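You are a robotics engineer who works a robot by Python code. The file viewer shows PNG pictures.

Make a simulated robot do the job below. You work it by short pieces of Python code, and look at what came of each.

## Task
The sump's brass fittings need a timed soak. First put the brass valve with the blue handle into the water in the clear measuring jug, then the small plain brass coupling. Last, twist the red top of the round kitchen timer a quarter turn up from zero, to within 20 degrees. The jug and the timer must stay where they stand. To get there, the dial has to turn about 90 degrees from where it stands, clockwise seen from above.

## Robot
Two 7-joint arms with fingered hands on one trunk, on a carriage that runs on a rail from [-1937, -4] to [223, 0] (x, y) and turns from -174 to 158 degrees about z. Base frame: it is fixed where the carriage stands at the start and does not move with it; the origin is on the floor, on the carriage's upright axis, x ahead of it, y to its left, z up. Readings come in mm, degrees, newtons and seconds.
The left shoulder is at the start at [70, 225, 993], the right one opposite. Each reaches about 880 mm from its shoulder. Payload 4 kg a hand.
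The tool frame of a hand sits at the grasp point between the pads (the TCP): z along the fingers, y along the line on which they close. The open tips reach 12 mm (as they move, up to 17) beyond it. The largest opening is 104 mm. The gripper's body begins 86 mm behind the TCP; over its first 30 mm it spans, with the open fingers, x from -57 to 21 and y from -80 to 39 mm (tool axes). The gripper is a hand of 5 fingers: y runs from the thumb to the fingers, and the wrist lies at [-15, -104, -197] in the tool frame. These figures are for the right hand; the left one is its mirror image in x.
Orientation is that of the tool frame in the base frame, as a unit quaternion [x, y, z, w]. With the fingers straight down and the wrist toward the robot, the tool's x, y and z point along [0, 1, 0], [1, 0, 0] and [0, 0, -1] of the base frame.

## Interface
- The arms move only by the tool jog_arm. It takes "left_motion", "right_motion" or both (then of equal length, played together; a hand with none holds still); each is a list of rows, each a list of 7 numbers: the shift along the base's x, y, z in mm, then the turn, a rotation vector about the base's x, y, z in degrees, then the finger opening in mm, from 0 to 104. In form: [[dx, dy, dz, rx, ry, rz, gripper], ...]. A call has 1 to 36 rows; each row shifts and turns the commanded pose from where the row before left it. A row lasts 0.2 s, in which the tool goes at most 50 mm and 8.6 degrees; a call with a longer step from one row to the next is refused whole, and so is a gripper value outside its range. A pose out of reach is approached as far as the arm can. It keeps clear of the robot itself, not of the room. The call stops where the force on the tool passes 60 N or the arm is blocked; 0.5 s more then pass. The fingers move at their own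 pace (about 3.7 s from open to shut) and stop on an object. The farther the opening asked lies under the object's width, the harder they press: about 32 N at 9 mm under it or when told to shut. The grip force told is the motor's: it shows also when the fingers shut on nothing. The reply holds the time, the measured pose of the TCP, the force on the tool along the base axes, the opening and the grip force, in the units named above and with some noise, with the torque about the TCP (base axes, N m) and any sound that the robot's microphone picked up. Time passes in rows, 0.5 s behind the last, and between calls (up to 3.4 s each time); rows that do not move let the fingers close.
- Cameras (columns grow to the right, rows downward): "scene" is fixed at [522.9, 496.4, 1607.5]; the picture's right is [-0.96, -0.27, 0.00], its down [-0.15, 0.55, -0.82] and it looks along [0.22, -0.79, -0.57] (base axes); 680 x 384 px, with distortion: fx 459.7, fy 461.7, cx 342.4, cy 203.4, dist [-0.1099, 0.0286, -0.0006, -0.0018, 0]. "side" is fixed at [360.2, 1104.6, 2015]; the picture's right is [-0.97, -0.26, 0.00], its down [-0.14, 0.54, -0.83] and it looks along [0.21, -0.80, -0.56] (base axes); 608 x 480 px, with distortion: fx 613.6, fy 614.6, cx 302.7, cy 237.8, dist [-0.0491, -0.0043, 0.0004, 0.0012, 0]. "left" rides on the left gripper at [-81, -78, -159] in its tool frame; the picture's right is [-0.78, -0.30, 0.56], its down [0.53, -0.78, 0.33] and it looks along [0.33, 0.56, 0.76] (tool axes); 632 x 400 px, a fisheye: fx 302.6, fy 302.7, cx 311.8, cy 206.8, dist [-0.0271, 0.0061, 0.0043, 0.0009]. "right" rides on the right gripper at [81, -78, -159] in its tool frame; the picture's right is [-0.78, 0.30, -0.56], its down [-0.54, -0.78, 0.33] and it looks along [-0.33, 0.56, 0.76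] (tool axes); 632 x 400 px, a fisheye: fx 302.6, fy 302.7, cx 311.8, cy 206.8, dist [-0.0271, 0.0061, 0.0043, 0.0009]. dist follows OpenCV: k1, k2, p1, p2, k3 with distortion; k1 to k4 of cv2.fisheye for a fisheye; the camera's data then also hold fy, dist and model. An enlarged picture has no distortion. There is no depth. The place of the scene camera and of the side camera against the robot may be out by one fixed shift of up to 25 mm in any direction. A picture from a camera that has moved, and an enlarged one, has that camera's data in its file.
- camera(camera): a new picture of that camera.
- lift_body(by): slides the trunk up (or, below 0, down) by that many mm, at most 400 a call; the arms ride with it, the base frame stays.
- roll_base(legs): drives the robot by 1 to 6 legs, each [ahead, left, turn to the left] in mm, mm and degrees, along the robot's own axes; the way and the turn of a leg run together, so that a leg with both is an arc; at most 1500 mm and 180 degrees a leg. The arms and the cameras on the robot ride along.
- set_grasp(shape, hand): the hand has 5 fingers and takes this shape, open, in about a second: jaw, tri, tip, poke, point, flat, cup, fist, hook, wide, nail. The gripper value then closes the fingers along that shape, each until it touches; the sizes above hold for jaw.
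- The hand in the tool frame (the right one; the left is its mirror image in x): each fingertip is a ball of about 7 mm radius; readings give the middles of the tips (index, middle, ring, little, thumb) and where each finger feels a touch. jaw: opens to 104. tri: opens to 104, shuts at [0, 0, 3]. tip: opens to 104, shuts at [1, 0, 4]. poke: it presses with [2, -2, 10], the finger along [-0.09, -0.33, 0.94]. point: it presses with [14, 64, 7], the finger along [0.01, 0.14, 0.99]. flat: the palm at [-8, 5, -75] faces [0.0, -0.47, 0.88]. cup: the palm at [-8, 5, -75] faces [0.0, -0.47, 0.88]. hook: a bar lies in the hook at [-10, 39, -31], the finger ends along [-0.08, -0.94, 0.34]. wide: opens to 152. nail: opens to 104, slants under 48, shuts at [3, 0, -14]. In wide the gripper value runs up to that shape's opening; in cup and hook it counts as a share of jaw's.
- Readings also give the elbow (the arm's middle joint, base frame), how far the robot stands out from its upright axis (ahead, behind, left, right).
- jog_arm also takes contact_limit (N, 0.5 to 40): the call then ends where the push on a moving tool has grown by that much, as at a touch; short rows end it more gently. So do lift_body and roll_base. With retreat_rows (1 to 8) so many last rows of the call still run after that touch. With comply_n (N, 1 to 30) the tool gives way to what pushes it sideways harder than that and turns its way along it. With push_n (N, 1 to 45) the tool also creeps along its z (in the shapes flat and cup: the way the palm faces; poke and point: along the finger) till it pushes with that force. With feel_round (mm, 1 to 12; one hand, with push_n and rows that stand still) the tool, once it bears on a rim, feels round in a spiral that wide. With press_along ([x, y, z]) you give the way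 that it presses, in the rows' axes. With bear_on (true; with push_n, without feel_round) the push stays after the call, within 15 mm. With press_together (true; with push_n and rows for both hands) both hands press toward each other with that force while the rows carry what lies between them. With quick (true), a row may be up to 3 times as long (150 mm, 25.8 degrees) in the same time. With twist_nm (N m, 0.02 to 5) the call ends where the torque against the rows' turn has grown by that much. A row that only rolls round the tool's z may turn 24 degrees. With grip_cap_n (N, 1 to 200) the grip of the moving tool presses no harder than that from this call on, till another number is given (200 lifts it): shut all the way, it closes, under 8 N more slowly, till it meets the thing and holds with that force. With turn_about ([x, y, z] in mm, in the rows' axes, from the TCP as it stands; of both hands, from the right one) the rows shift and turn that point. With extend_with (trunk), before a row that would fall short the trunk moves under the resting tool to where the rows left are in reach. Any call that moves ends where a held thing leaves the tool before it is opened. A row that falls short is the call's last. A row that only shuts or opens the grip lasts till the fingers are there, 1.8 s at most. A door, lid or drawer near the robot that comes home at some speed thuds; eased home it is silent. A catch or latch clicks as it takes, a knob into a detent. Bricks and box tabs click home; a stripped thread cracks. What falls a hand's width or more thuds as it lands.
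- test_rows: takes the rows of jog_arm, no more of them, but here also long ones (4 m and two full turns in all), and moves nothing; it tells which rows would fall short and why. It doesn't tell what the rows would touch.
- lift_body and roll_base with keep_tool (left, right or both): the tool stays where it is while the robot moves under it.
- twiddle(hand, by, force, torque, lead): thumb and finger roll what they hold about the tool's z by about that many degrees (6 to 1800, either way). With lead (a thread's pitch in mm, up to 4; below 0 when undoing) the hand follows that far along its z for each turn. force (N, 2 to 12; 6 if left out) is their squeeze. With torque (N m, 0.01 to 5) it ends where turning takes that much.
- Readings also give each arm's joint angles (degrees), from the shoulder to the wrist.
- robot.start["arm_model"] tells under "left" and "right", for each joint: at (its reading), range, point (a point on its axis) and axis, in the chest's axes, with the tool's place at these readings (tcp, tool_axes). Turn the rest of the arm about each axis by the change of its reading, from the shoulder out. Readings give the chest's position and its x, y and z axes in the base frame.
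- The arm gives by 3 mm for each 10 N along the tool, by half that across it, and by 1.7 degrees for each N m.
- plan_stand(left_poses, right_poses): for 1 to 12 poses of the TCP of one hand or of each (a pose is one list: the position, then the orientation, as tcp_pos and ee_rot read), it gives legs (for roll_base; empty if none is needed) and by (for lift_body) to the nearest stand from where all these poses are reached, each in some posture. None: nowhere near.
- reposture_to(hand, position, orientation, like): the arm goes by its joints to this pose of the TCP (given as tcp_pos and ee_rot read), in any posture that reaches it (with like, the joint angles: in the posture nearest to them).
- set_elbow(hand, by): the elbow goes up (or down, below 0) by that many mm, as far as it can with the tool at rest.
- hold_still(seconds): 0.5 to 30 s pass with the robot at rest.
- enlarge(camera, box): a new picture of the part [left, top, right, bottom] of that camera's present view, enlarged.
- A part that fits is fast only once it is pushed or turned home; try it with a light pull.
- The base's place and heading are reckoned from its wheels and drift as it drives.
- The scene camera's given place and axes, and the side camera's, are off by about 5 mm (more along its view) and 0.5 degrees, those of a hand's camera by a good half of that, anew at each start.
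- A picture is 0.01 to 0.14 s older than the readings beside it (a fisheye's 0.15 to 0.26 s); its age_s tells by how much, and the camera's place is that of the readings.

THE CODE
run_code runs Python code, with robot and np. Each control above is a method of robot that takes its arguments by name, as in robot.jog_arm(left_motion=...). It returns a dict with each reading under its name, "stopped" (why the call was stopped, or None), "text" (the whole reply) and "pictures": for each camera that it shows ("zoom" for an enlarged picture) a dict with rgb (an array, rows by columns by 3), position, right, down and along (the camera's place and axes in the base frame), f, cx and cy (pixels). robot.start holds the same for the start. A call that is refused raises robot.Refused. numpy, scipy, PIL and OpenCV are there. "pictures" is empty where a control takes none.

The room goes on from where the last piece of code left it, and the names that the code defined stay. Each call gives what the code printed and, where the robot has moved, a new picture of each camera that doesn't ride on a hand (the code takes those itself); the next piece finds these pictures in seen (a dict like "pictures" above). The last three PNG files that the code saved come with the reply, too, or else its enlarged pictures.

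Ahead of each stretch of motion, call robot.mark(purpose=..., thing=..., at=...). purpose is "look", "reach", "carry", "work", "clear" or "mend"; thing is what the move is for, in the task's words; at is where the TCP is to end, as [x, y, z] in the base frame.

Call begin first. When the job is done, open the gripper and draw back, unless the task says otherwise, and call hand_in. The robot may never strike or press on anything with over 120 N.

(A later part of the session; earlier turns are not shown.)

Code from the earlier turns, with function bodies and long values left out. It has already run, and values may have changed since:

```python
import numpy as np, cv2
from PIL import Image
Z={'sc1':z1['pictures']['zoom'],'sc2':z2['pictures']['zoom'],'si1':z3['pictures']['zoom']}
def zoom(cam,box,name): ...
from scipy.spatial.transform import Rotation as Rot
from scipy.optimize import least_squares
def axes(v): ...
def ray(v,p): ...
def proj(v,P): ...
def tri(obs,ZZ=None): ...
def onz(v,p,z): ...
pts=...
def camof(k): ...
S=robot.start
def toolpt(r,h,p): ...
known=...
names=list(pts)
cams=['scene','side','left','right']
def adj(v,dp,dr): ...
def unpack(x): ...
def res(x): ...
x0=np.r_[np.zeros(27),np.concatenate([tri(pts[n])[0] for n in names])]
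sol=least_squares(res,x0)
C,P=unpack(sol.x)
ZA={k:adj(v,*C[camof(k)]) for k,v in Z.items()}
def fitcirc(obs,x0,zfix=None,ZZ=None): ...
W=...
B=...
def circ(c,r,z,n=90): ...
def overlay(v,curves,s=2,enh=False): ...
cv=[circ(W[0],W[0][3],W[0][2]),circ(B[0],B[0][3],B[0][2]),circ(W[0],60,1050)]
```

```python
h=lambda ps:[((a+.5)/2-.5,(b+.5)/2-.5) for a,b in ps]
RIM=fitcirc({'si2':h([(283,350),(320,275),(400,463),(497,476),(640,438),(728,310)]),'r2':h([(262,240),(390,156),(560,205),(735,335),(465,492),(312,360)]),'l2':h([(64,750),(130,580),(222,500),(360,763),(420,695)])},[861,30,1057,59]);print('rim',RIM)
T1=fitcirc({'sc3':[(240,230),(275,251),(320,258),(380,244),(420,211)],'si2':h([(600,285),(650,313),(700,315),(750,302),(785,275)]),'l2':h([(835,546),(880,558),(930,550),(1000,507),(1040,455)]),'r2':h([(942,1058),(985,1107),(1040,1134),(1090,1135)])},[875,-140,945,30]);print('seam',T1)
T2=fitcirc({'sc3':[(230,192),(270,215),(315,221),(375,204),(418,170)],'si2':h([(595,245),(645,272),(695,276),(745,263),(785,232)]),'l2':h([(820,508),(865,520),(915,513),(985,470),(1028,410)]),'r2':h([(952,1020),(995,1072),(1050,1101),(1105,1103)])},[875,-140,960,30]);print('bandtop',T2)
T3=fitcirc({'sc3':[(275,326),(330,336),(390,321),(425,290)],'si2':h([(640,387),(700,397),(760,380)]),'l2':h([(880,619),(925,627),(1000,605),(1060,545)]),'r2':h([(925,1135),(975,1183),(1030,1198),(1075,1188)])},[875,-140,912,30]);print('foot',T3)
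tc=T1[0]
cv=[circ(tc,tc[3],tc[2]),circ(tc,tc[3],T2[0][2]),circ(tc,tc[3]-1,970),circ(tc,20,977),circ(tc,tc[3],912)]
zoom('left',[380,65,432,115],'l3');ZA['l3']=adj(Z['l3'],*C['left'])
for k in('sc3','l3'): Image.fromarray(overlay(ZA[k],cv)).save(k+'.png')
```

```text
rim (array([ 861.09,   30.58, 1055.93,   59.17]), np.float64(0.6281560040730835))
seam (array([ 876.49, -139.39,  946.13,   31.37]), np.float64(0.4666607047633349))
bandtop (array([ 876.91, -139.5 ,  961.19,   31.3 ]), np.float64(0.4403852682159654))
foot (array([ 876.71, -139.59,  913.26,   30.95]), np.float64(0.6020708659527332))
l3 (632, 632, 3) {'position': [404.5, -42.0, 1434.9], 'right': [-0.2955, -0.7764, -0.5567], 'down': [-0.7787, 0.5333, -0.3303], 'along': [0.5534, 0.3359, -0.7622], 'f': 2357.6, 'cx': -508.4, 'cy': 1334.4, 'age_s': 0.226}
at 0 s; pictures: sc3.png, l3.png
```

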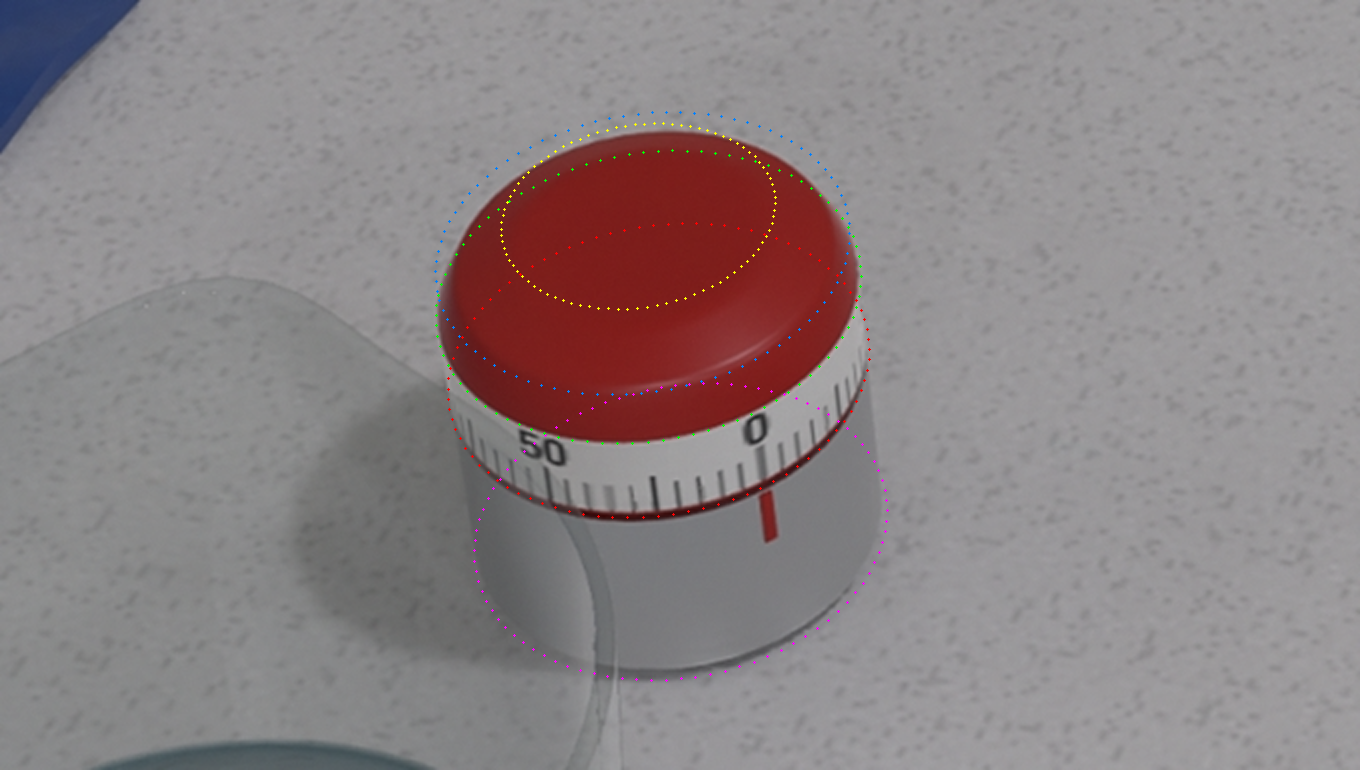

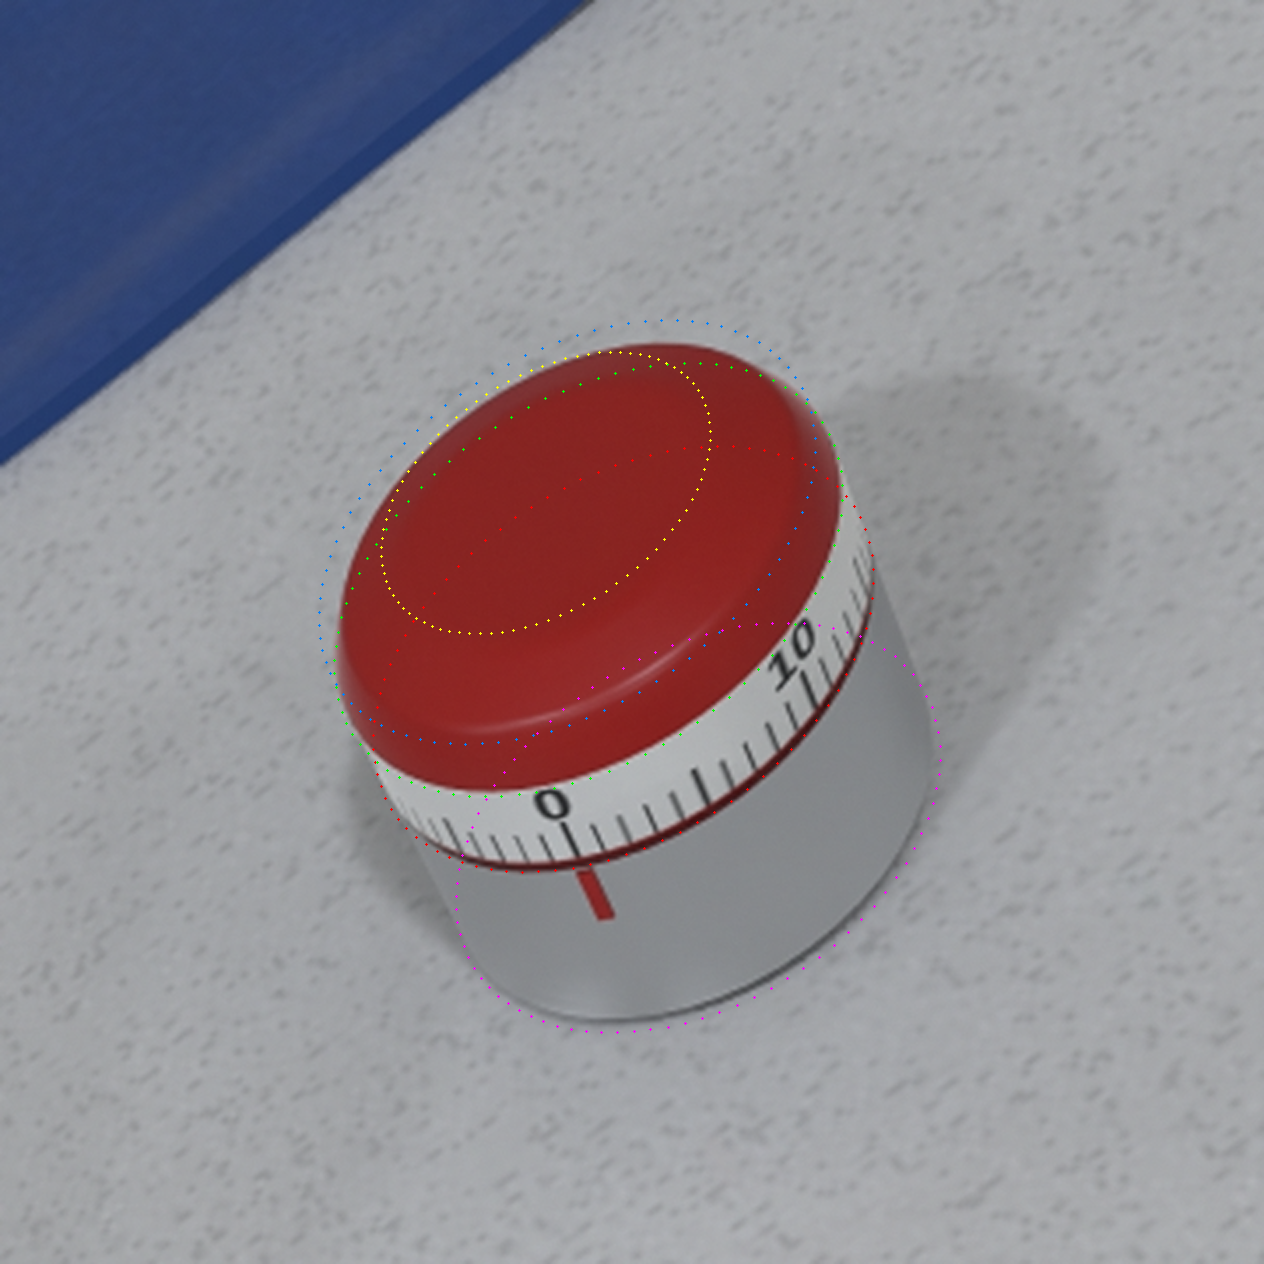

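```python
for cam,box,n in [('scene',[240,192,296,228],'sc4'),('right',[272,98,326,148],'r3'),('scene',[305,180,365,215],'sc5')]:
    zoom(cam,box,n);ZA[n]=adj(Z[n],*C[cam])
```

```text
sc4 (385, 680, 3) {'position': [522.9, 496.4, 1607.5], 'right': [-0.9635, -0.2676, 0.0], 'down': [-0.1535, 0.5528, -0.8191], 'along': [0.2192, -0.7892, -0.5737], 'f': 4912.6, 'cx': 1137.5, 'cy': 122.0, 'age_s': 0.048}
r3 (632, 632, 3) {'position': [321.8, -252.2, 1512.5], 'right': [0.2951, -0.7775, 0.5552], 'down': [-0.7771, -0.5335, -0.334], 'along': [0.5559, -0.3329, -0.7617], 'f': 2357.6, 'cx': 421.7, 'cy': 995.8, 'age_s': 0.245}
sc5 (385, 680, 3) {'position': [522.9, 496.4, 1607.5], 'right': [-0.9635, -0.2676, 0.0], 'down': [-0.1535, 0.5528, -0.8191], 'along': [0.2192, -0.7892, -0.5737], 'f': 5080.2, 'cx': 421.7, 'cy': 257.5, 'age_s': 0.048}
at 0 s; pictures: 017_zoom.png, 018_zoom.png, 019_zoom.png
```

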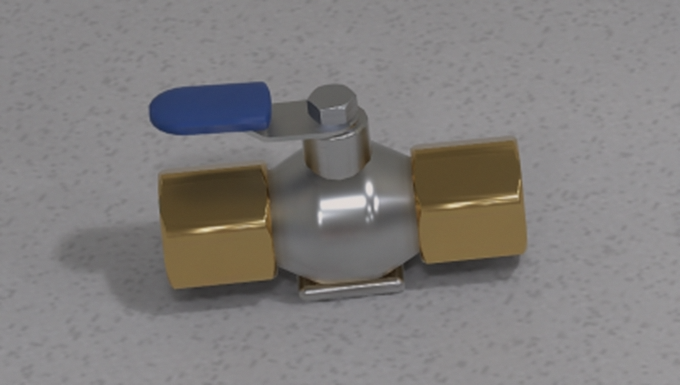

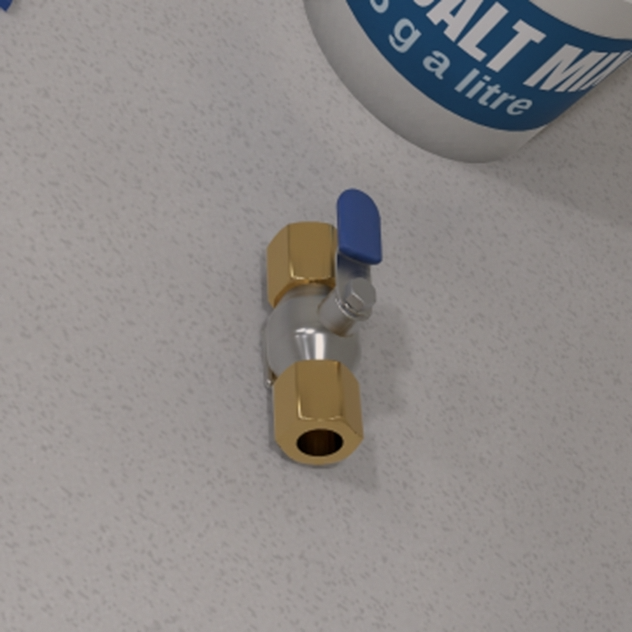

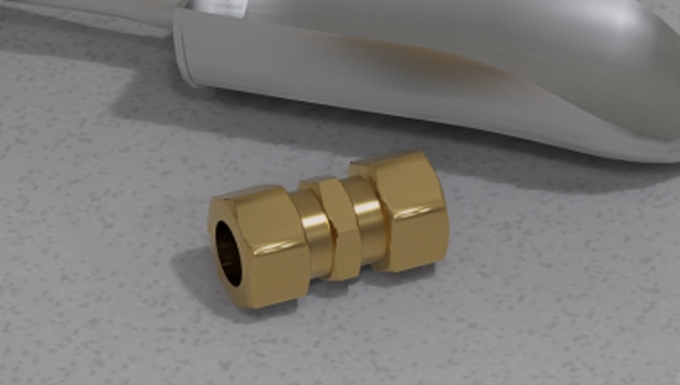

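```python
def hexm(c,ang,Ls,Rr,ph=0):
    a=np.array([np.cos(np.radians(ang)),np.sin(np.radians(ang)),0]);b=np.array([-a[1],a[0],0]);u=np.array([0,0,1.])
    out=[]
    V=[Rr*(np.cos(np.radians(60*i+ph))*b+np.sin(np.radians(60*i+ph))*u) for i in range(7)]
    for l in Ls:
        for i in range(6):
            for t in np.linspace(0,1,8): out.append(np.array(c)+l*a+V[i]*(1-t)+V[i+1]*t)
    return np.array(out)
print('valve ends',onz(ZA['sc4'],(163,228),928),onz(ZA['sc4'],(523,198),928),onz(ZA['r3'],(320,441),928))
print('coup ends',onz(ZA['sc5'],(229,254),924.5),onz(ZA['si1'],(378,257),924.5),onz(ZA['r1'],(379,553),924.5))
print('scoop edge',[onz(ZA['sc1'],p,913) for p in[(413,124),(520,143),(600,157),(630,150)]],onz(ZA['sc1'],(295,70),930))
print('tub',fitcirc({'scF':[(163,176),(190,160),(217,168),(190,186)],'R':[(312,65),(322,55.5),(347,76),(338,90)],'siF':[(153.5,215),(175,204),(198,212),(176,225)]},[1130,-380,1010,60]))
print('edge',onz(ZA['l2'],(352,632),912),onz(ZA['l2'],(632,450),912),onz(ZA['si1'],(455,478),912),onz(ZA['si1'],(600,142),912))
VC=[960.5,-380,928];VA=24.5;CC=[812.5,-475,924.5];CA=44
a=overlay(ZA['sc4'],[hexm(VC,VA,[-41,-17,17,41],14.5)]);b=overlay(ZA['sc5'],[hexm(CC,CA,[-26,-11,11,26],14)])
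Image.fromarray(np.vstack([a,b])).save('a.png')
cv=[hexm(VC,VA,[-41,-17,17,41],14.5),hexm(CC,CA,[-26,-11,11,26],14)]
Image.fromarray(overlay(ZA['r1'],cv)).save('b.png');Image.fromarray(overlay(ZA['l1'],cv)[500:900]).save('c.png')
```

```text
valve ends [ 999.87 -360.24  928.  ] [ 922.07 -394.46  928.  ] [ 922.8  -396.83  928.  ]
coup ends [ 834.64 -458.3   924.5 ] [ 834.88 -458.01  924.5 ] [ 793.38 -490.53  924.5 ]
scoop edge [array([ 873.28, -544.5 ,  913.  ]), array([ 803.5 , -541.75,  913.  ]), array([ 752.58, -539.95,  913.  ]), array([ 736.65, -552.34,  913.  ])] [ 955.73 -559.35  930.  ]
tub (array([1162.35, -368.47, 1016.7 ,   68.59]), np.float64(4.172125883060801))
edge [718.83  25.96 912.  ] [ 719.75 -136.43  912.  ] [ 725.68 -253.89  912.  ] [ 725.01 -662.61  912.  ]
at 0 s; pictures: a.png, b.png, c.png
```

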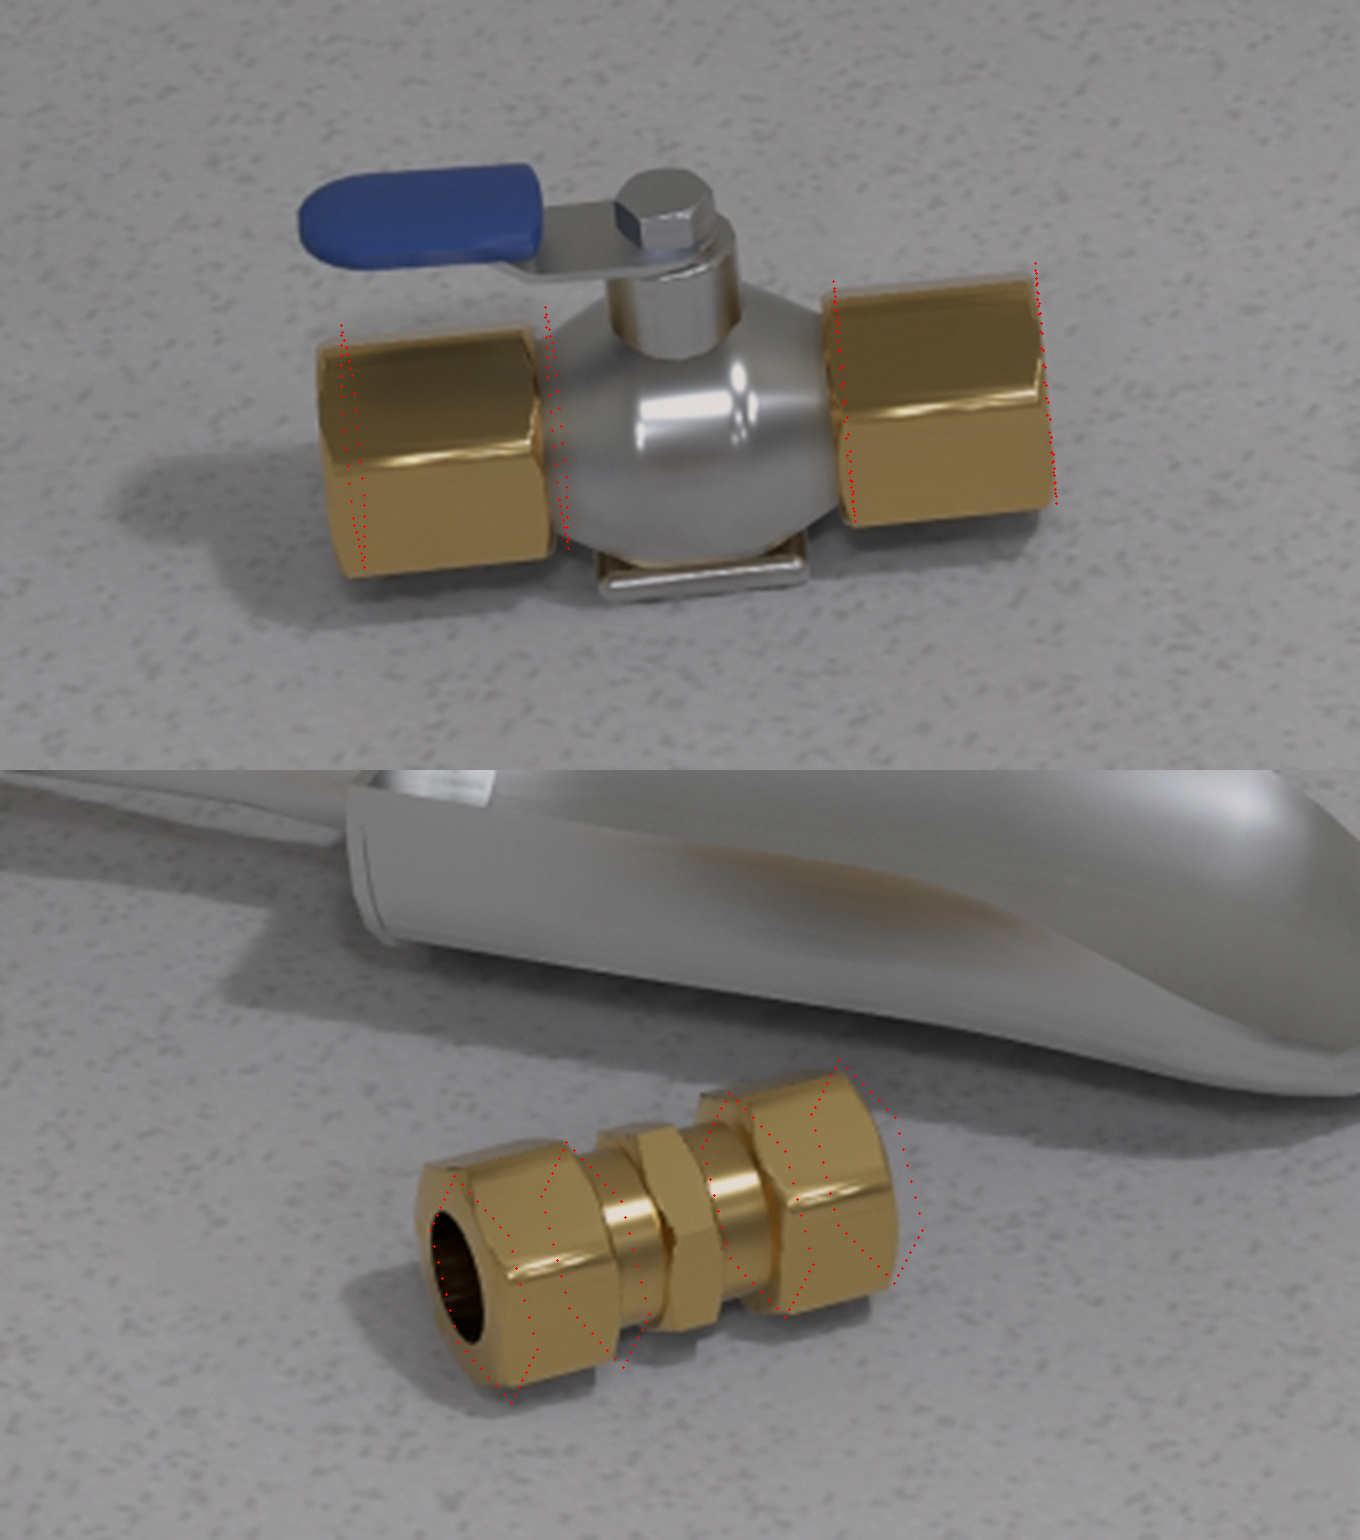

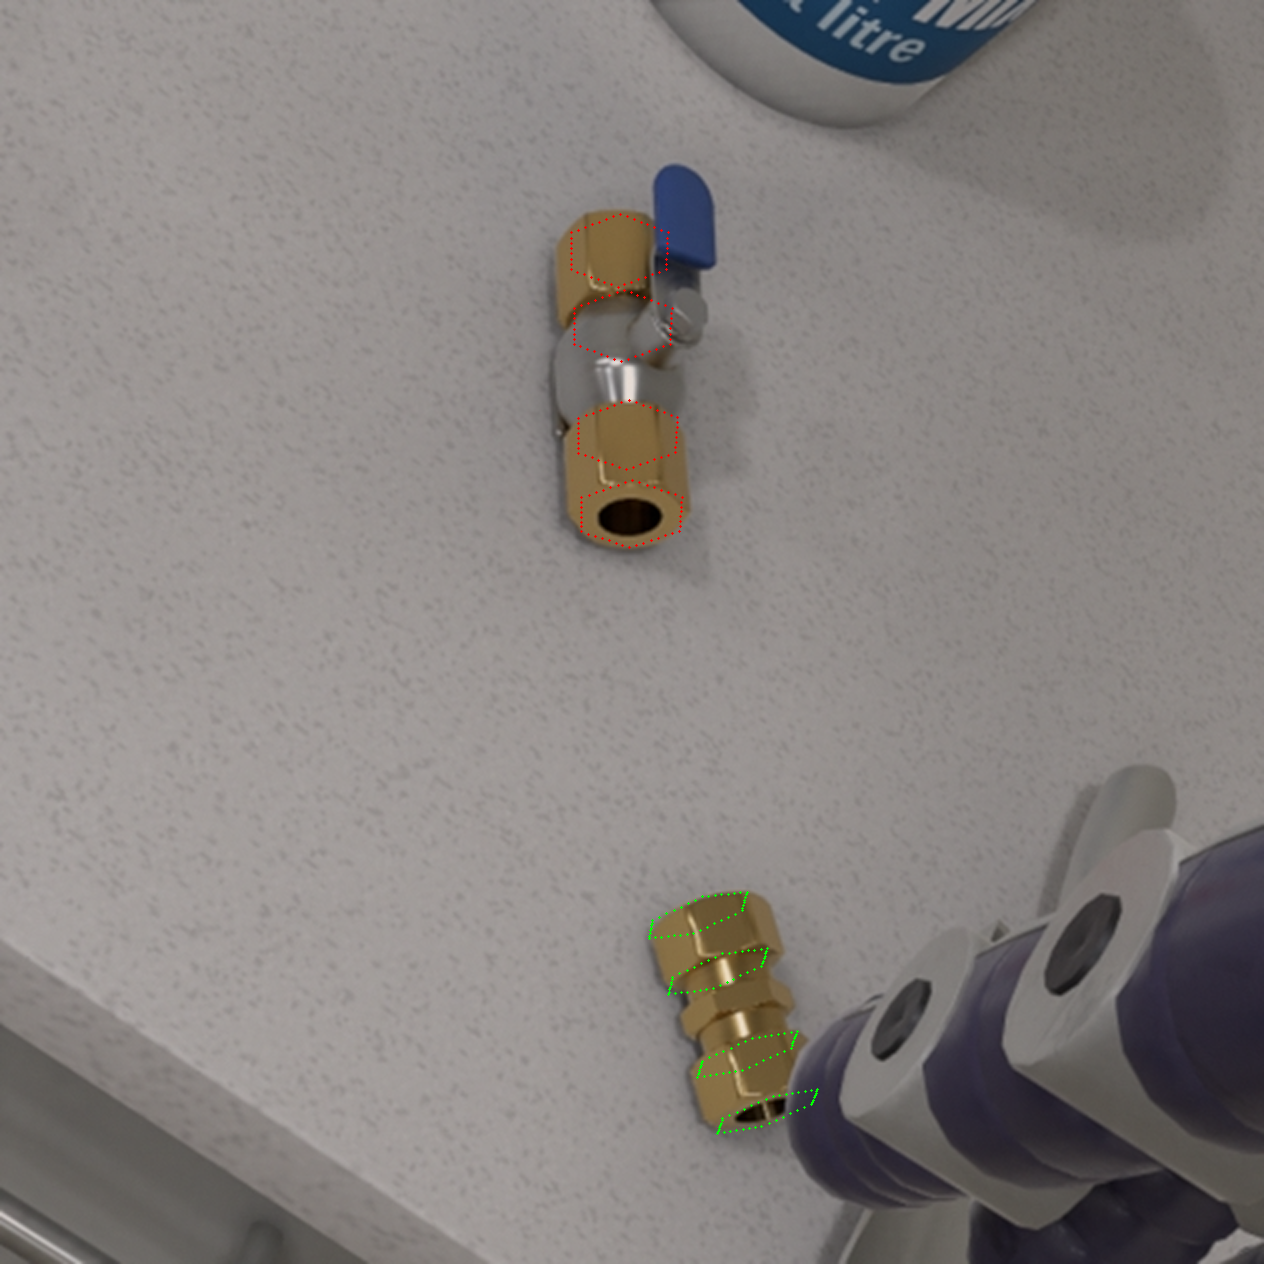

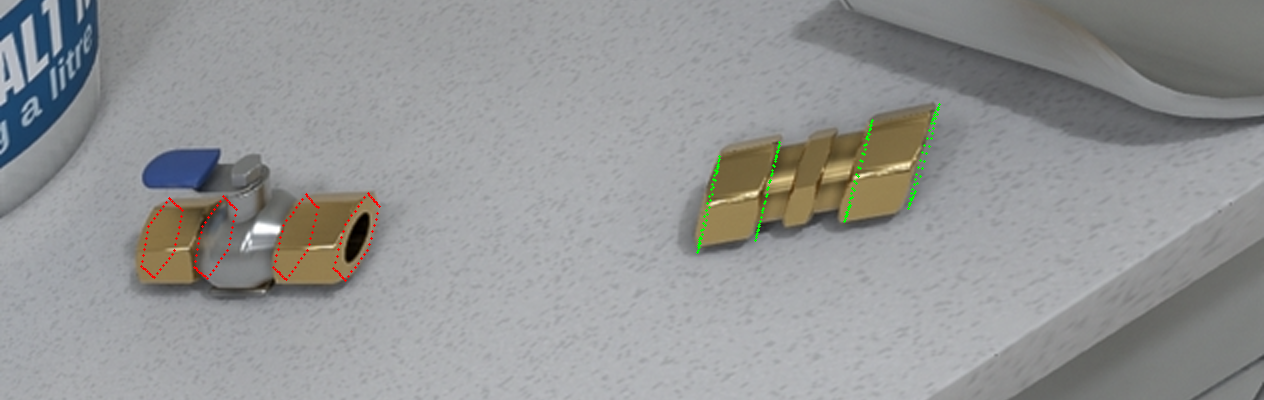

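```python
VC=np.array([961,-378.5,928]);VA=25.5;CC=np.array([814,-474.5,924.5]);CA=39;JC=np.array([861.3,30.6]);TC=np.array([876.7,-139.5])
AM=S['arm_model']
R0=Rot.from_matrix(np.array([[0,1,0],[1,0,0],[0,0,-1.]]).T)
def Rz(a): return Rot.from_euler('z',a,degrees=True)
def ori(psi,tilt=0,roll=0): return Rz(psi)*R0*Rot.from_euler('x',tilt,degrees=True)*Rot.from_euler('y',roll,degrees=True)
def rodr(a,t):
    a=a/np.linalg.norm(a);K=np.array([[0,-a[2],a[1]],[a[2],0,-a[0]],[-a[1],a[0],0]]);return np.eye(3)+np.sin(t)*K+(1-np.cos(t))*K@K
def fk(hd,q):
    m=AM[hd];Rm=np.eye(3);t=np.zeros(3);P=[]
    for i in range(7):
        p=np.array(m['point'][i]);Ri=rodr(np.array(m['axis'][i]),np.radians(q[i]-m['at'][i]))
        P.append(Rm@p+t);t=t+Rm@(p-Ri@p);Rm=Rm@Ri
    return Rm@np.array(m['tcp'])+t,Rm@np.array(m['tool_axes']).T,np.array(P)
def ik(hd,p,R_,st,q0,wmid=0.03):
    x,y,hdg,zc=st;Rb=Rz(hdg).as_matrix();pl=Rb.T@(np.array(p)-[x,y,zc]);Rl=Rb.T@R_.as_matrix()
    rg=np.array(AM[hd]['range']);mid=rg.mean(1);hw=(rg[:,1]-rg[:,0])/2
    def f(q):
        a,b,_=fk(hd,q);return np.r_[a-pl,200*Rot.from_matrix(b@Rl.T).as_rotvec(),0.01*(q-q0),((q-mid)/hw)**5*wmid*20]
    s=least_squares(f,np.clip(q0,rg[:,0]+.1,rg[:,1]-.1),bounds=(rg[:,0],rg[:,1]),max_nfev=60)
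    return s.x,np.linalg.norm(s.fun[:6]),fk(hd,s.x)[2]@Rb.T+[x,y,zc]
def pose(p,R_): return list(map(float,p))+list(map(float,R_.as_quat()))
seq=[('valve',VC+[0,0,5],ori(VA-90)),('jugup',[*JC,1100],ori(0)),('jug',[*JC,1000],ori(0)),('coup',CC+[0,0,5],ori(CA-90)),('t0',[*TC,962],ori(45)),('t1',[*TC,962],ori(-45))]
print(robot.plan_stand(right_poses=[pose(p,r) for n,p,r in seq])['text'])
print(robot.plan_stand(left_poses=[pose(p,r) for n,p,r in seq])['text'])
from scipy.spatial.transform import Slerp
def follow(hd,st,seq,q=None,verbose=True):
    q=np.array(AM[hd]['at']) if q is None else np.array(q)
    Rb=Rz(st[2]);a,b,_=fk(hd,q);p=Rb.apply(a)+[st[0],st[1],st[3]];r=Rb*Rot.from_matrix(b)
    for n,p1,r1 in seq:
        sl=Slerp([0,1],Rot.concatenate([r,r1]));mx=0
        for t in np.linspace(0,1,7)[1:]:
            q,e,Pp=ik(hd,p+(np.array(p1)-p)*t,sl(t),st,q);mx=max(mx,e)
        p,r=np.array(p1,float),r1
        print('  ',n,np.round(q),'err',round(e,1),round(mx,1),'elbow',np.round(Pp[3]))
for st in [(220,0,0,1200),(220,0,25,1200),(220,0,25,1300)]:
    print('right',st);follow('right',st,seq)
for st in [(220,0,-40,1200)]:
    print('left',st);follow('left',st,seq)
```

```text
legs: [[223.7, 0.4, 0.0], [0.0, 0.0, 30.0]]
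by: 0.0
legs: [[223.7, 0.4, 0.0], [0.0, 0.0, -90.0]]
by: 0.0
right (220, 0, 0, 1200)
   valve [-66. 147.  33.  73. -98.  52. -72.] err 56.9 56.9 elbow [ 563. -401. 1303.]
   jugup [ -66.  147.   73.  103. -111.   53. -100.] err 95.3 95.3 elbow [ 562. -394. 1315.]
   jug [ -66.  147.   60.  107. -119.   42.  -90.] err 113.0 113.0 elbow [ 563. -396. 1311.]
   coup [ -55.  131.   23.   92. -112.   51.  -78.] err 0.0 65.8 elbow [ 487. -478. 1314.]
   t0 [ -66.  147.   45.   90.  -77.   22. -172.] err 22.3 22.3 elbow [ 563. -398. 1306.]
   t1 [ -66.  147.   53.  100. -111.   63.  -64.] err 71.1 71.1 elbow [ 563. -397. 1309.]
right (220, 0, 25, 1200)
   valve [ -52.  121.   14.   77. -100.   61.  -72.] err 0.0 0.0 elbow [ 640. -370. 1297.]
   jugup [ -48.  139.   51.  105. -100.   69.  -94.] err 0.0 0.0 elbow [ 654. -280. 1370.]
   jug [ -57.  140.   45.  107. -112.   62.  -82.] err 0.0 0.0 elbow [ 678. -263. 1335.]
   coup [   3.  119.  -48.  106. -120.   42.  -71.] err 0.0 0.0 elbow [ 513. -448. 1352.]
   t0 [ -47.  105.   32.  105.  -90.   36. -172.] err 5.2 5.2 elbow [ 591. -435. 1254.]
   t1 [ -51.  133.   28.  107. -107.   73.  -54.] err 0.0 0.0 elbow [ 660. -308. 1337.]
right (220, 0, 25, 1300)
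   valve [-66. 134.   0.  73. -89.  39. -62.] err 7.8 7.8 elbow [ 685. -302. 1378.]
   jugup [ -56.  141.   44.  107. -112.   61.  -81.] err 0.0 0.0 elbow [ 677. -260. 1441.]
   jug [ -66.  146.   37.  105. -124.   54.  -68.] err 0.0 0.0 elbow [ 699. -224. 1403.]
   coup [ -23.  111.  -35.   99. -135.   38.  -53.] err 0.0 0.0 elbow [ 567. -441. 1396.]
   t0 [ -53.  129.    4.   99. -130.   -3. -118.] err 0.0 0.0 elbow [ 655. -338. 1414.]
   t1 [ -65.  139.   25.  102. -113.   63.  -43.] err 0.0 0.0 elbow [ 692. -267. 1396.]
left (220, 0, -40, 1200)
   valve [ 82.  12. -81.  21.  92. -50. -20.] err 0.0 0.0 elbow [ 706.  -49. 1158.]
   jugup [ 99.  83. -81. 121.  64. -95.  73.] err 0.0 0.0 elbow [ 680.  345. 1213.]
   jug [ 89.  85. -90. 123.  53. -83.  81.] err 0.0 0.0 elbow [ 672.  355. 1200.]
   coup [ 82.   7. -87.  48.  61. -55.  38.] err 0.0 0.0 elbow [ 690.  -72. 1152.]
   t0 [  98.   40. -109.   89.   70. -102.  133.] err 0.0 0.0 elbow [ 757.  107. 1232.]
   t1 [  93.   65. -101.  104.   64.  -53.   45.] err 0.0 0.0 elbow [ 735.  252. 1206.]
at 0 s; pictures: scene, side
```

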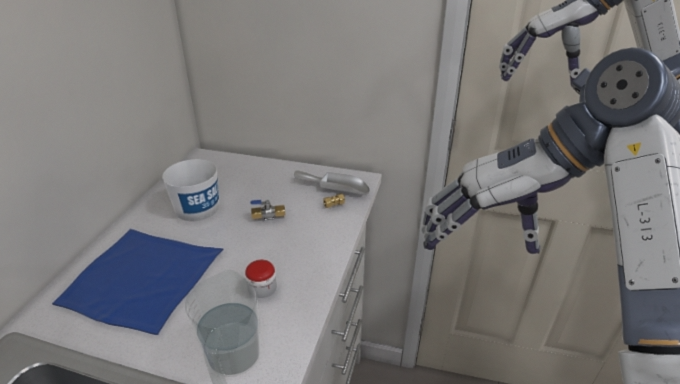

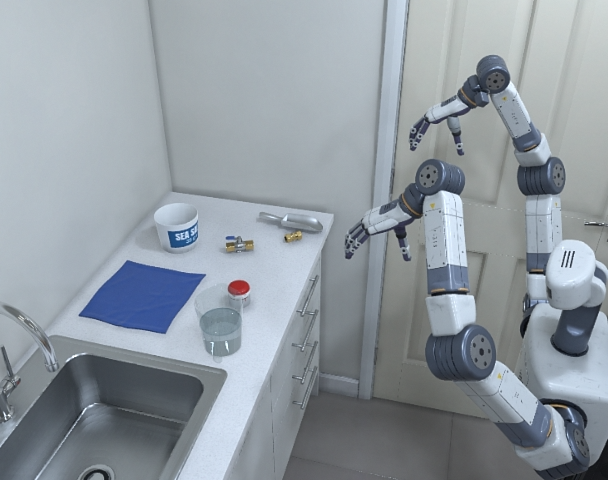

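```python
def mkseq(pj,t0):
    return [('vup',VC+[0,0,90],ori(VA-90)),('valve',VC+[0,0,5],ori(VA-90)),('vup',VC+[0,0,120],ori(VA-90)),('jugup',[*JC,1100],ori(pj)),('jug',[*JC,1000],ori(pj)),('jugup',[*JC,1100],ori(pj)),('cup',CC+[0,0,90],ori(CA-90)),('coup',CC+[0,0,5],ori(CA-90)),('jugup',[*JC,1100],ori(pj)),('t0',[*TC,962],ori(t0)),('t1',[*TC,962],ori(t0-90))]
for st in [(220,0,30,993),(220,0,25,1100),(220,0,15,1100),(220,0,25,1150)]:
    print('right',st);follow('right',st,mkseq(0,35))
```

```text
right (220, 0, 30, 993)
   vup [ -15.  125.    9.   68.  -92.   88. -100.] err 0.0 0.0 elbow [ 593. -365. 1178.]
   valve [-15. 121.   2.  76. -95.  81. -91.] err 0.0 0.0 elbow [ 596. -381. 1155.]
   vup [ -16.  128.    9.   63.  -89.   89. -104.] err 0.0 0.0 elbow [ 593. -353. 1191.]
   jugup [ -32.  139.   57.   87.  -84.   87. -115.] err 0.0 0.0 elbow [ 628. -266. 1215.]
   jug [ -38.  133.   56.  101.  -92.   82. -104.] err 0.0 0.0 elbow [ 650. -286. 1177.]
   jugup [ -35.  138.   63.   87.  -87.   91. -115.] err 0.0 0.0 elbow [ 639. -267. 1203.]
   cup [  44.  126.  -35.   95.  -97.   85. -116.] err 0.0 0.0 elbow [ 430. -465. 1139.]
   coup [  52.  124.  -50.  103. -104.   78. -109.] err 0.0 0.0 elbow [ 425. -477. 1113.]
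   jugup [ -29.  140.   53.   87.  -81.   85. -115.] err 0.0 0.0 elbow [ 620. -265. 1225.]
   t0 [ -22.   99.   45.  103.  -86.   74. -165.] err 0.0 0.0 elbow [ 593. -430. 1048.]
   t1 [-25. 131.  28. 100. -88.  96. -68.] err 0.0 0.0 elbow [ 615. -319. 1196.]
right (220, 0, 25, 1100)
   vup [-30. 123.  15.  75. -95.  80. -89.] err 0.0 0.0 elbow [ 598. -384. 1254.]
   valve [-37. 121.  13.  78. -98.  72. -81.] err 0.0 0.0 elbow [ 613. -385. 1230.]
   vup [-28. 124.  16.  73. -94.  82. -92.] err 0.0 0.0 elbow [ 595. -380. 1264.]
   jugup [ -43.  140.   58.   97.  -91.   78. -105.] err 0.0 0.0 elbow [ 639. -282. 1292.]
   jug [ -50.  138.   53.  105. -102.   71.  -94.] err 0.0 0.0 elbow [ 659. -283. 1260.]
   jugup [ -45.  139.   62.   97.  -93.   80. -105.] err 0.0 0.0 elbow [ 644. -284. 1283.]
   cup [  36.  121.  -42.  104. -102.   72. -104.] err 0.0 0.0 elbow [ 427. -481. 1241.]
   coup [  37.  117.  -53.  107. -112.   64.  -94.] err 0.0 0.0 elbow [ 441. -487. 1220.]
   jugup [ -40.  141.   55.   97.  -90.   76. -105.] err 0.0 0.0 elbow [ 633. -280. 1301.]
   t0 [ -32.  105.   33.  107.  -89.   51. -161.] err 0.0 0.0 elbow [ 576. -441. 1175.]
   t1 [-43. 134.  34. 103. -95.  87. -57.] err 0.0 0.0 elbow [ 640. -315. 1267.]
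right (220, 0, 15, 1100)
   vup [-49. 134.  34.  66. -93.  79. -91.] err 0.0 0.0 elbow [ 595. -377. 1249.]
   valve [-55. 134.  29.  70. -93.  71. -83.] err 0.0 0.0 elbow [ 609. -375. 1227.]
   vup [-48. 135.  36.  63. -93.  82. -94.] err 0.0 0.0 elbow [ 593. -374. 1255.]
   jugup [ -66.  147.   89.   90. -105.   89. -109.] err 9.1 9.1 elbow [ 651. -292. 1220.]
   jug [ -66.  147.   74.   96. -107.   77. -100.] err 3.2 6.8 elbow [ 653. -292. 1215.]
   jugup [ -66.  147.   89.   90. -105.   89. -109.] err 9.1 9.1 elbow [ 651. -292. 1220.]
   cup [ -17.   92.   34.  100. -121.   96. -110.] err 0.0 0.0 elbow [ 455. -522. 1115.]
   coup [ -22.   86.   30.  103. -128.   89. -105.] err 0.0 0.0 elbow [ 444. -525. 1080.]
   jugup [ -66.  147.   89.   90. -105.   89. -109.] err 9.1 9.1 elbow [ 651. -292. 1220.]
   t0 [ -48.  123.   43.   99.  -80.   41. -163.] err 0.0 0.0 elbow [ 569. -425. 1223.]
   t1 [-56. 144.  51.  93. -97.  90. -61.] err 0.0 0.0 elbow [ 630. -317. 1247.]
right (220, 0, 25, 1150)
   vup [-34. 121.  14.  77. -97.  75. -84.] err 0.0 0.0 elbow [ 606. -387. 1289.]
   valve [-43. 122.  12.  78. -98.  65. -76.] err 0.0 0.0 elbow [ 626. -376. 1268.]
   vup [-31. 123.  13.  76. -95.  77. -87.] err 0.0 0.0 elbow [ 601. -383. 1301.]
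   jugup [-45. 139.  54. 102. -95.  73. -99.] err 0.0 0.0 elbow [ 646. -283. 1331.]
   jug [ -53.  139.   49.  107. -107.   66.  -88.] err 0.0 0.0 elbow [ 668. -275. 1299.]
   jugup [-47. 138.  57. 102. -97.  75. -99.] err 0.0 0.0 elbow [ 650. -286. 1323.]
   cup [ -39.   70.   65.  106. -136.  102. -120.] err 0.0 0.0 elbow [ 465. -493. 1067.]
   coup [ -42.   65.   56.  107. -140.   92. -114.] err 0.0 0.0 elbow [ 440. -493. 1045.]
   jugup [-46. 138.  56. 102. -96.  74. -99.] err 0.0 0.0 elbow [ 648. -284. 1327.]
   t0 [ -33.  107.   24.  107.  -92.   41. -158.] err 0.0 0.0 elbow [ 582. -435. 1231.]
   t1 [-48. 134.  32. 103. -98.  82. -53.] err 0.0 0.0 elbow [ 653. -307. 1302.]
at 0 s; pictures: none, as the robot has not moved
```

```python
def show(r,hd='right'):
    print('stopped',r['stopped'],'t',r['clock'])
    Rm=Rot.from_quat(r[hd+'_ee_rot']).as_matrix()
    print(' tcp',r[hd+'_tcp_pos'],'psi',round(np.degrees(np.arctan2(Rm[1,1],Rm[0,1])),1),'z',Rm[:,2].round(3).tolist())
    for k in r:
        if k.startswith(hd) and k not in(hd+'_tcp_pos',hd+'_ee_rot'): print(' ',k,r[k])
    for k in r:
        if not k.startswith(('left','right')) and k not in('text','pictures','stopped','clock','chest axes','stands out'): print(' ',k,r[k])
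    print(' ',r['text'].splitlines()[0],'|',r['text'].splitlines()[-1])
robot.mark(purpose='reach',thing='brass valve with the blue handle',at=[961,-378.5,935])
r=robot.roll_base(legs=[[221,0.4,0],[0,0,32]])
print(r['text'])
```

```text
clock: 3.6
left_tcp_pos: [614.3, 286.7, 1275.0]
left_ee_rot: [0.485, 0.874, 0.0, 0.0]
left_contact_force: [0.8, 0.2, -0.4]
left_moment: [-0.02, 0.0, -0.02]
left_finger_gap: 103.7
left_grip_force: 0.2
left_shape: jaw
left_fingertips: [[-5.4, 57.7, 2.9], [10.8, 59.8, 3.6], [27.3, 60.2, 0.1], [43.4, 57.2, -19.9], [0.0, -59.3, 1.7]]
left_joint angles: [136.6, 9.3, -67.8, 58.4, 85.6, -115.2, 50.1]
left_elbow: [338.6, 380.8, 1244.6]
right_tcp_pos: [740.6, -71.1, 1353.9]
right_ee_rot: [0.486, 0.874, 0.0, 0.0]
right_contact_force: [-0.4, -0.2, 0.2]
right_moment: [0.01, 0.0, 0.01]
right_finger_gap: 103.6
right_grip_force: 0.0
right_shape: jaw
right_fingertips: [[5.3, 58.1, 2.9], [-10.4, 59.2, 4.5], [-28.9, 59.2, -0.3], [-43.5, 57.5, -18.6], [0.3, -59.1, 2.0]]
right_joint angles: [-9.8, 146.7, 59.9, 50.4, -60.3, 109.5, -167.2]
right_elbow: [544.3, -267.2, 1281.0]
trunk travel left (down, up): [-488.0, 452.0]
robot x, y, heading: [225.9, -0.0, 31.7]
stands out: [558.0, 2091.0, 1360.0, 472.0]
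chest position: [224.6, 0.9, 992.6]
chest axes: [[0.8494, 0.5278, -0.0002], [-0.5278, 0.8494, -0.0004], [0.0, 0.0004, 1.0]]
at 4 s; pictures: scene, side
```

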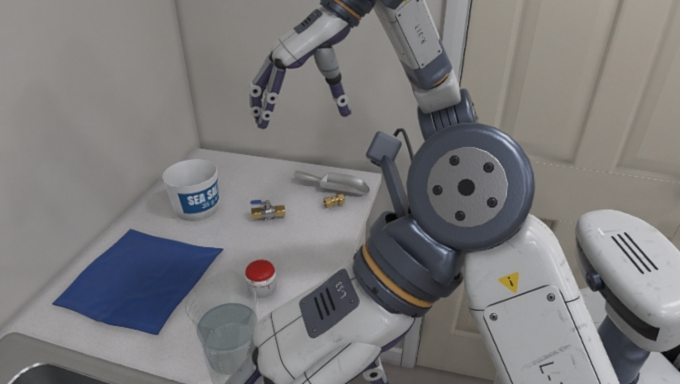

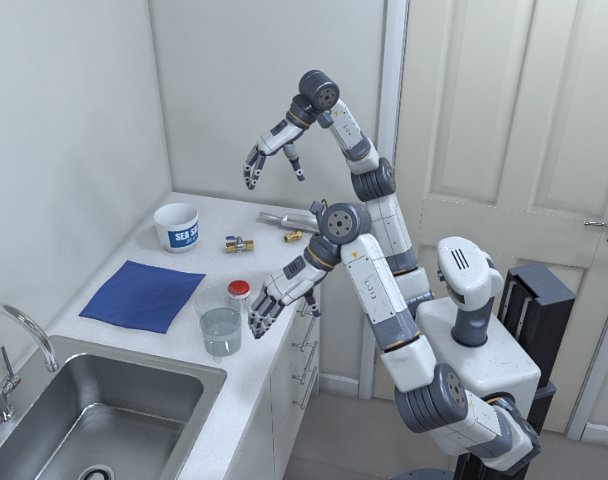

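```python
r=robot.set_grasp(shape='tri',hand='right');show(r)
def zoomat(cam,P,half,name):
    v=robot.camera(camera=cam)['pictures'][cam];u=proj(v,P)[0];H,Wd=v['rgb'].shape[:2]
    box=[int(max(0,u[0]-half)),int(max(0,u[1]-half)),int(min(Wd,u[0]+half)),int(min(H,u[1]+half))]
    z=robot.enlarge(camera=cam,box=box)['pictures']['zoom'];Z[name]=z
    ZA[name]=adj(z,*C[cam]) if cam in('scene','side') else z
    print(name,box,z['f']);return ZA[name]
def snap(cam,name,save=True):
    v=robot.camera(camera=cam)['pictures'][cam];Z[name]=v;ZA[name]=adj(v,*C[cam]) if cam in('scene','side') else v
    if save: Image.fromarray(v['rgb']).resize((v['rgb'].shape[1]*2,v['rgb'].shape[0]*2),Image.LANCZOS).save(name+'.png')
    return ZA[name]
def models(): return [hexm(VC,VA,[-42.5,-17,17,42.5],15,30),hexm(CC,CA,[-26,-11,11,26],14),np.vstack([circ(JC,59.2,1056),circ(JC,52.5,989),circ(JC,49.4,913)]),np.vstack([circ(TC,31.3,946),circ(TC,31.3,961)])]
r_b=r
Image.fromarray(overlay(snap('right','R2',0),models())).save('a.png')
Image.fromarray(overlay(snap('left','L2',0),models())).save('b.png')
tips=np.array([toolpt(r,'right',p) for p in r['right_fingertips']])
Image.fromarray(overlay(zoomat('side',toolpt(r,'right',[0,0,-60]),55,'si_h2'),[tips])).save('c.png')
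```

```text
stopped None t 4.5
 tcp [740.6, -71.6, 1353.9] psi 31.8 z [0.0, 0.0, -1.0]
  right_contact_force [-0.3, -0.1, 0.0]
  right_moment [0.03, 0.01, 0.02]
  right_finger_gap 102.2
  right_grip_force 0.1
  right_shape tri
  right_fingertips [[7.8, 58.2, 3.6], [-9.1, 59.2, 4.6], [-24.5, -6.8, -51.5], [-36.2, -9.3, -56.0], [0.3, -59.1, 2.0]]
  right_joint angles [-9.8, 146.7, 59.9, 50.4, -60.3, 109.5, -167.2]
  right_elbow [547.0, -267.0, 1281.1]
  trunk travel left (down, up) [-488.0, 452.0]
  robot x, y, heading [225.9, -0.0, 31.7]
  chest position [224.5, 0.5, 992.6]
  clock: 4.5 | chest axes: [[0.8492, 0.528, 0.0], [-0.528, 0.8492, 0.0], [0.0, 0.0, 1.0]]
si_h2 [218, 97, 328, 207] 2668.0
at 5 s; pictures: scene, side, a.png, b.png, c.png
```

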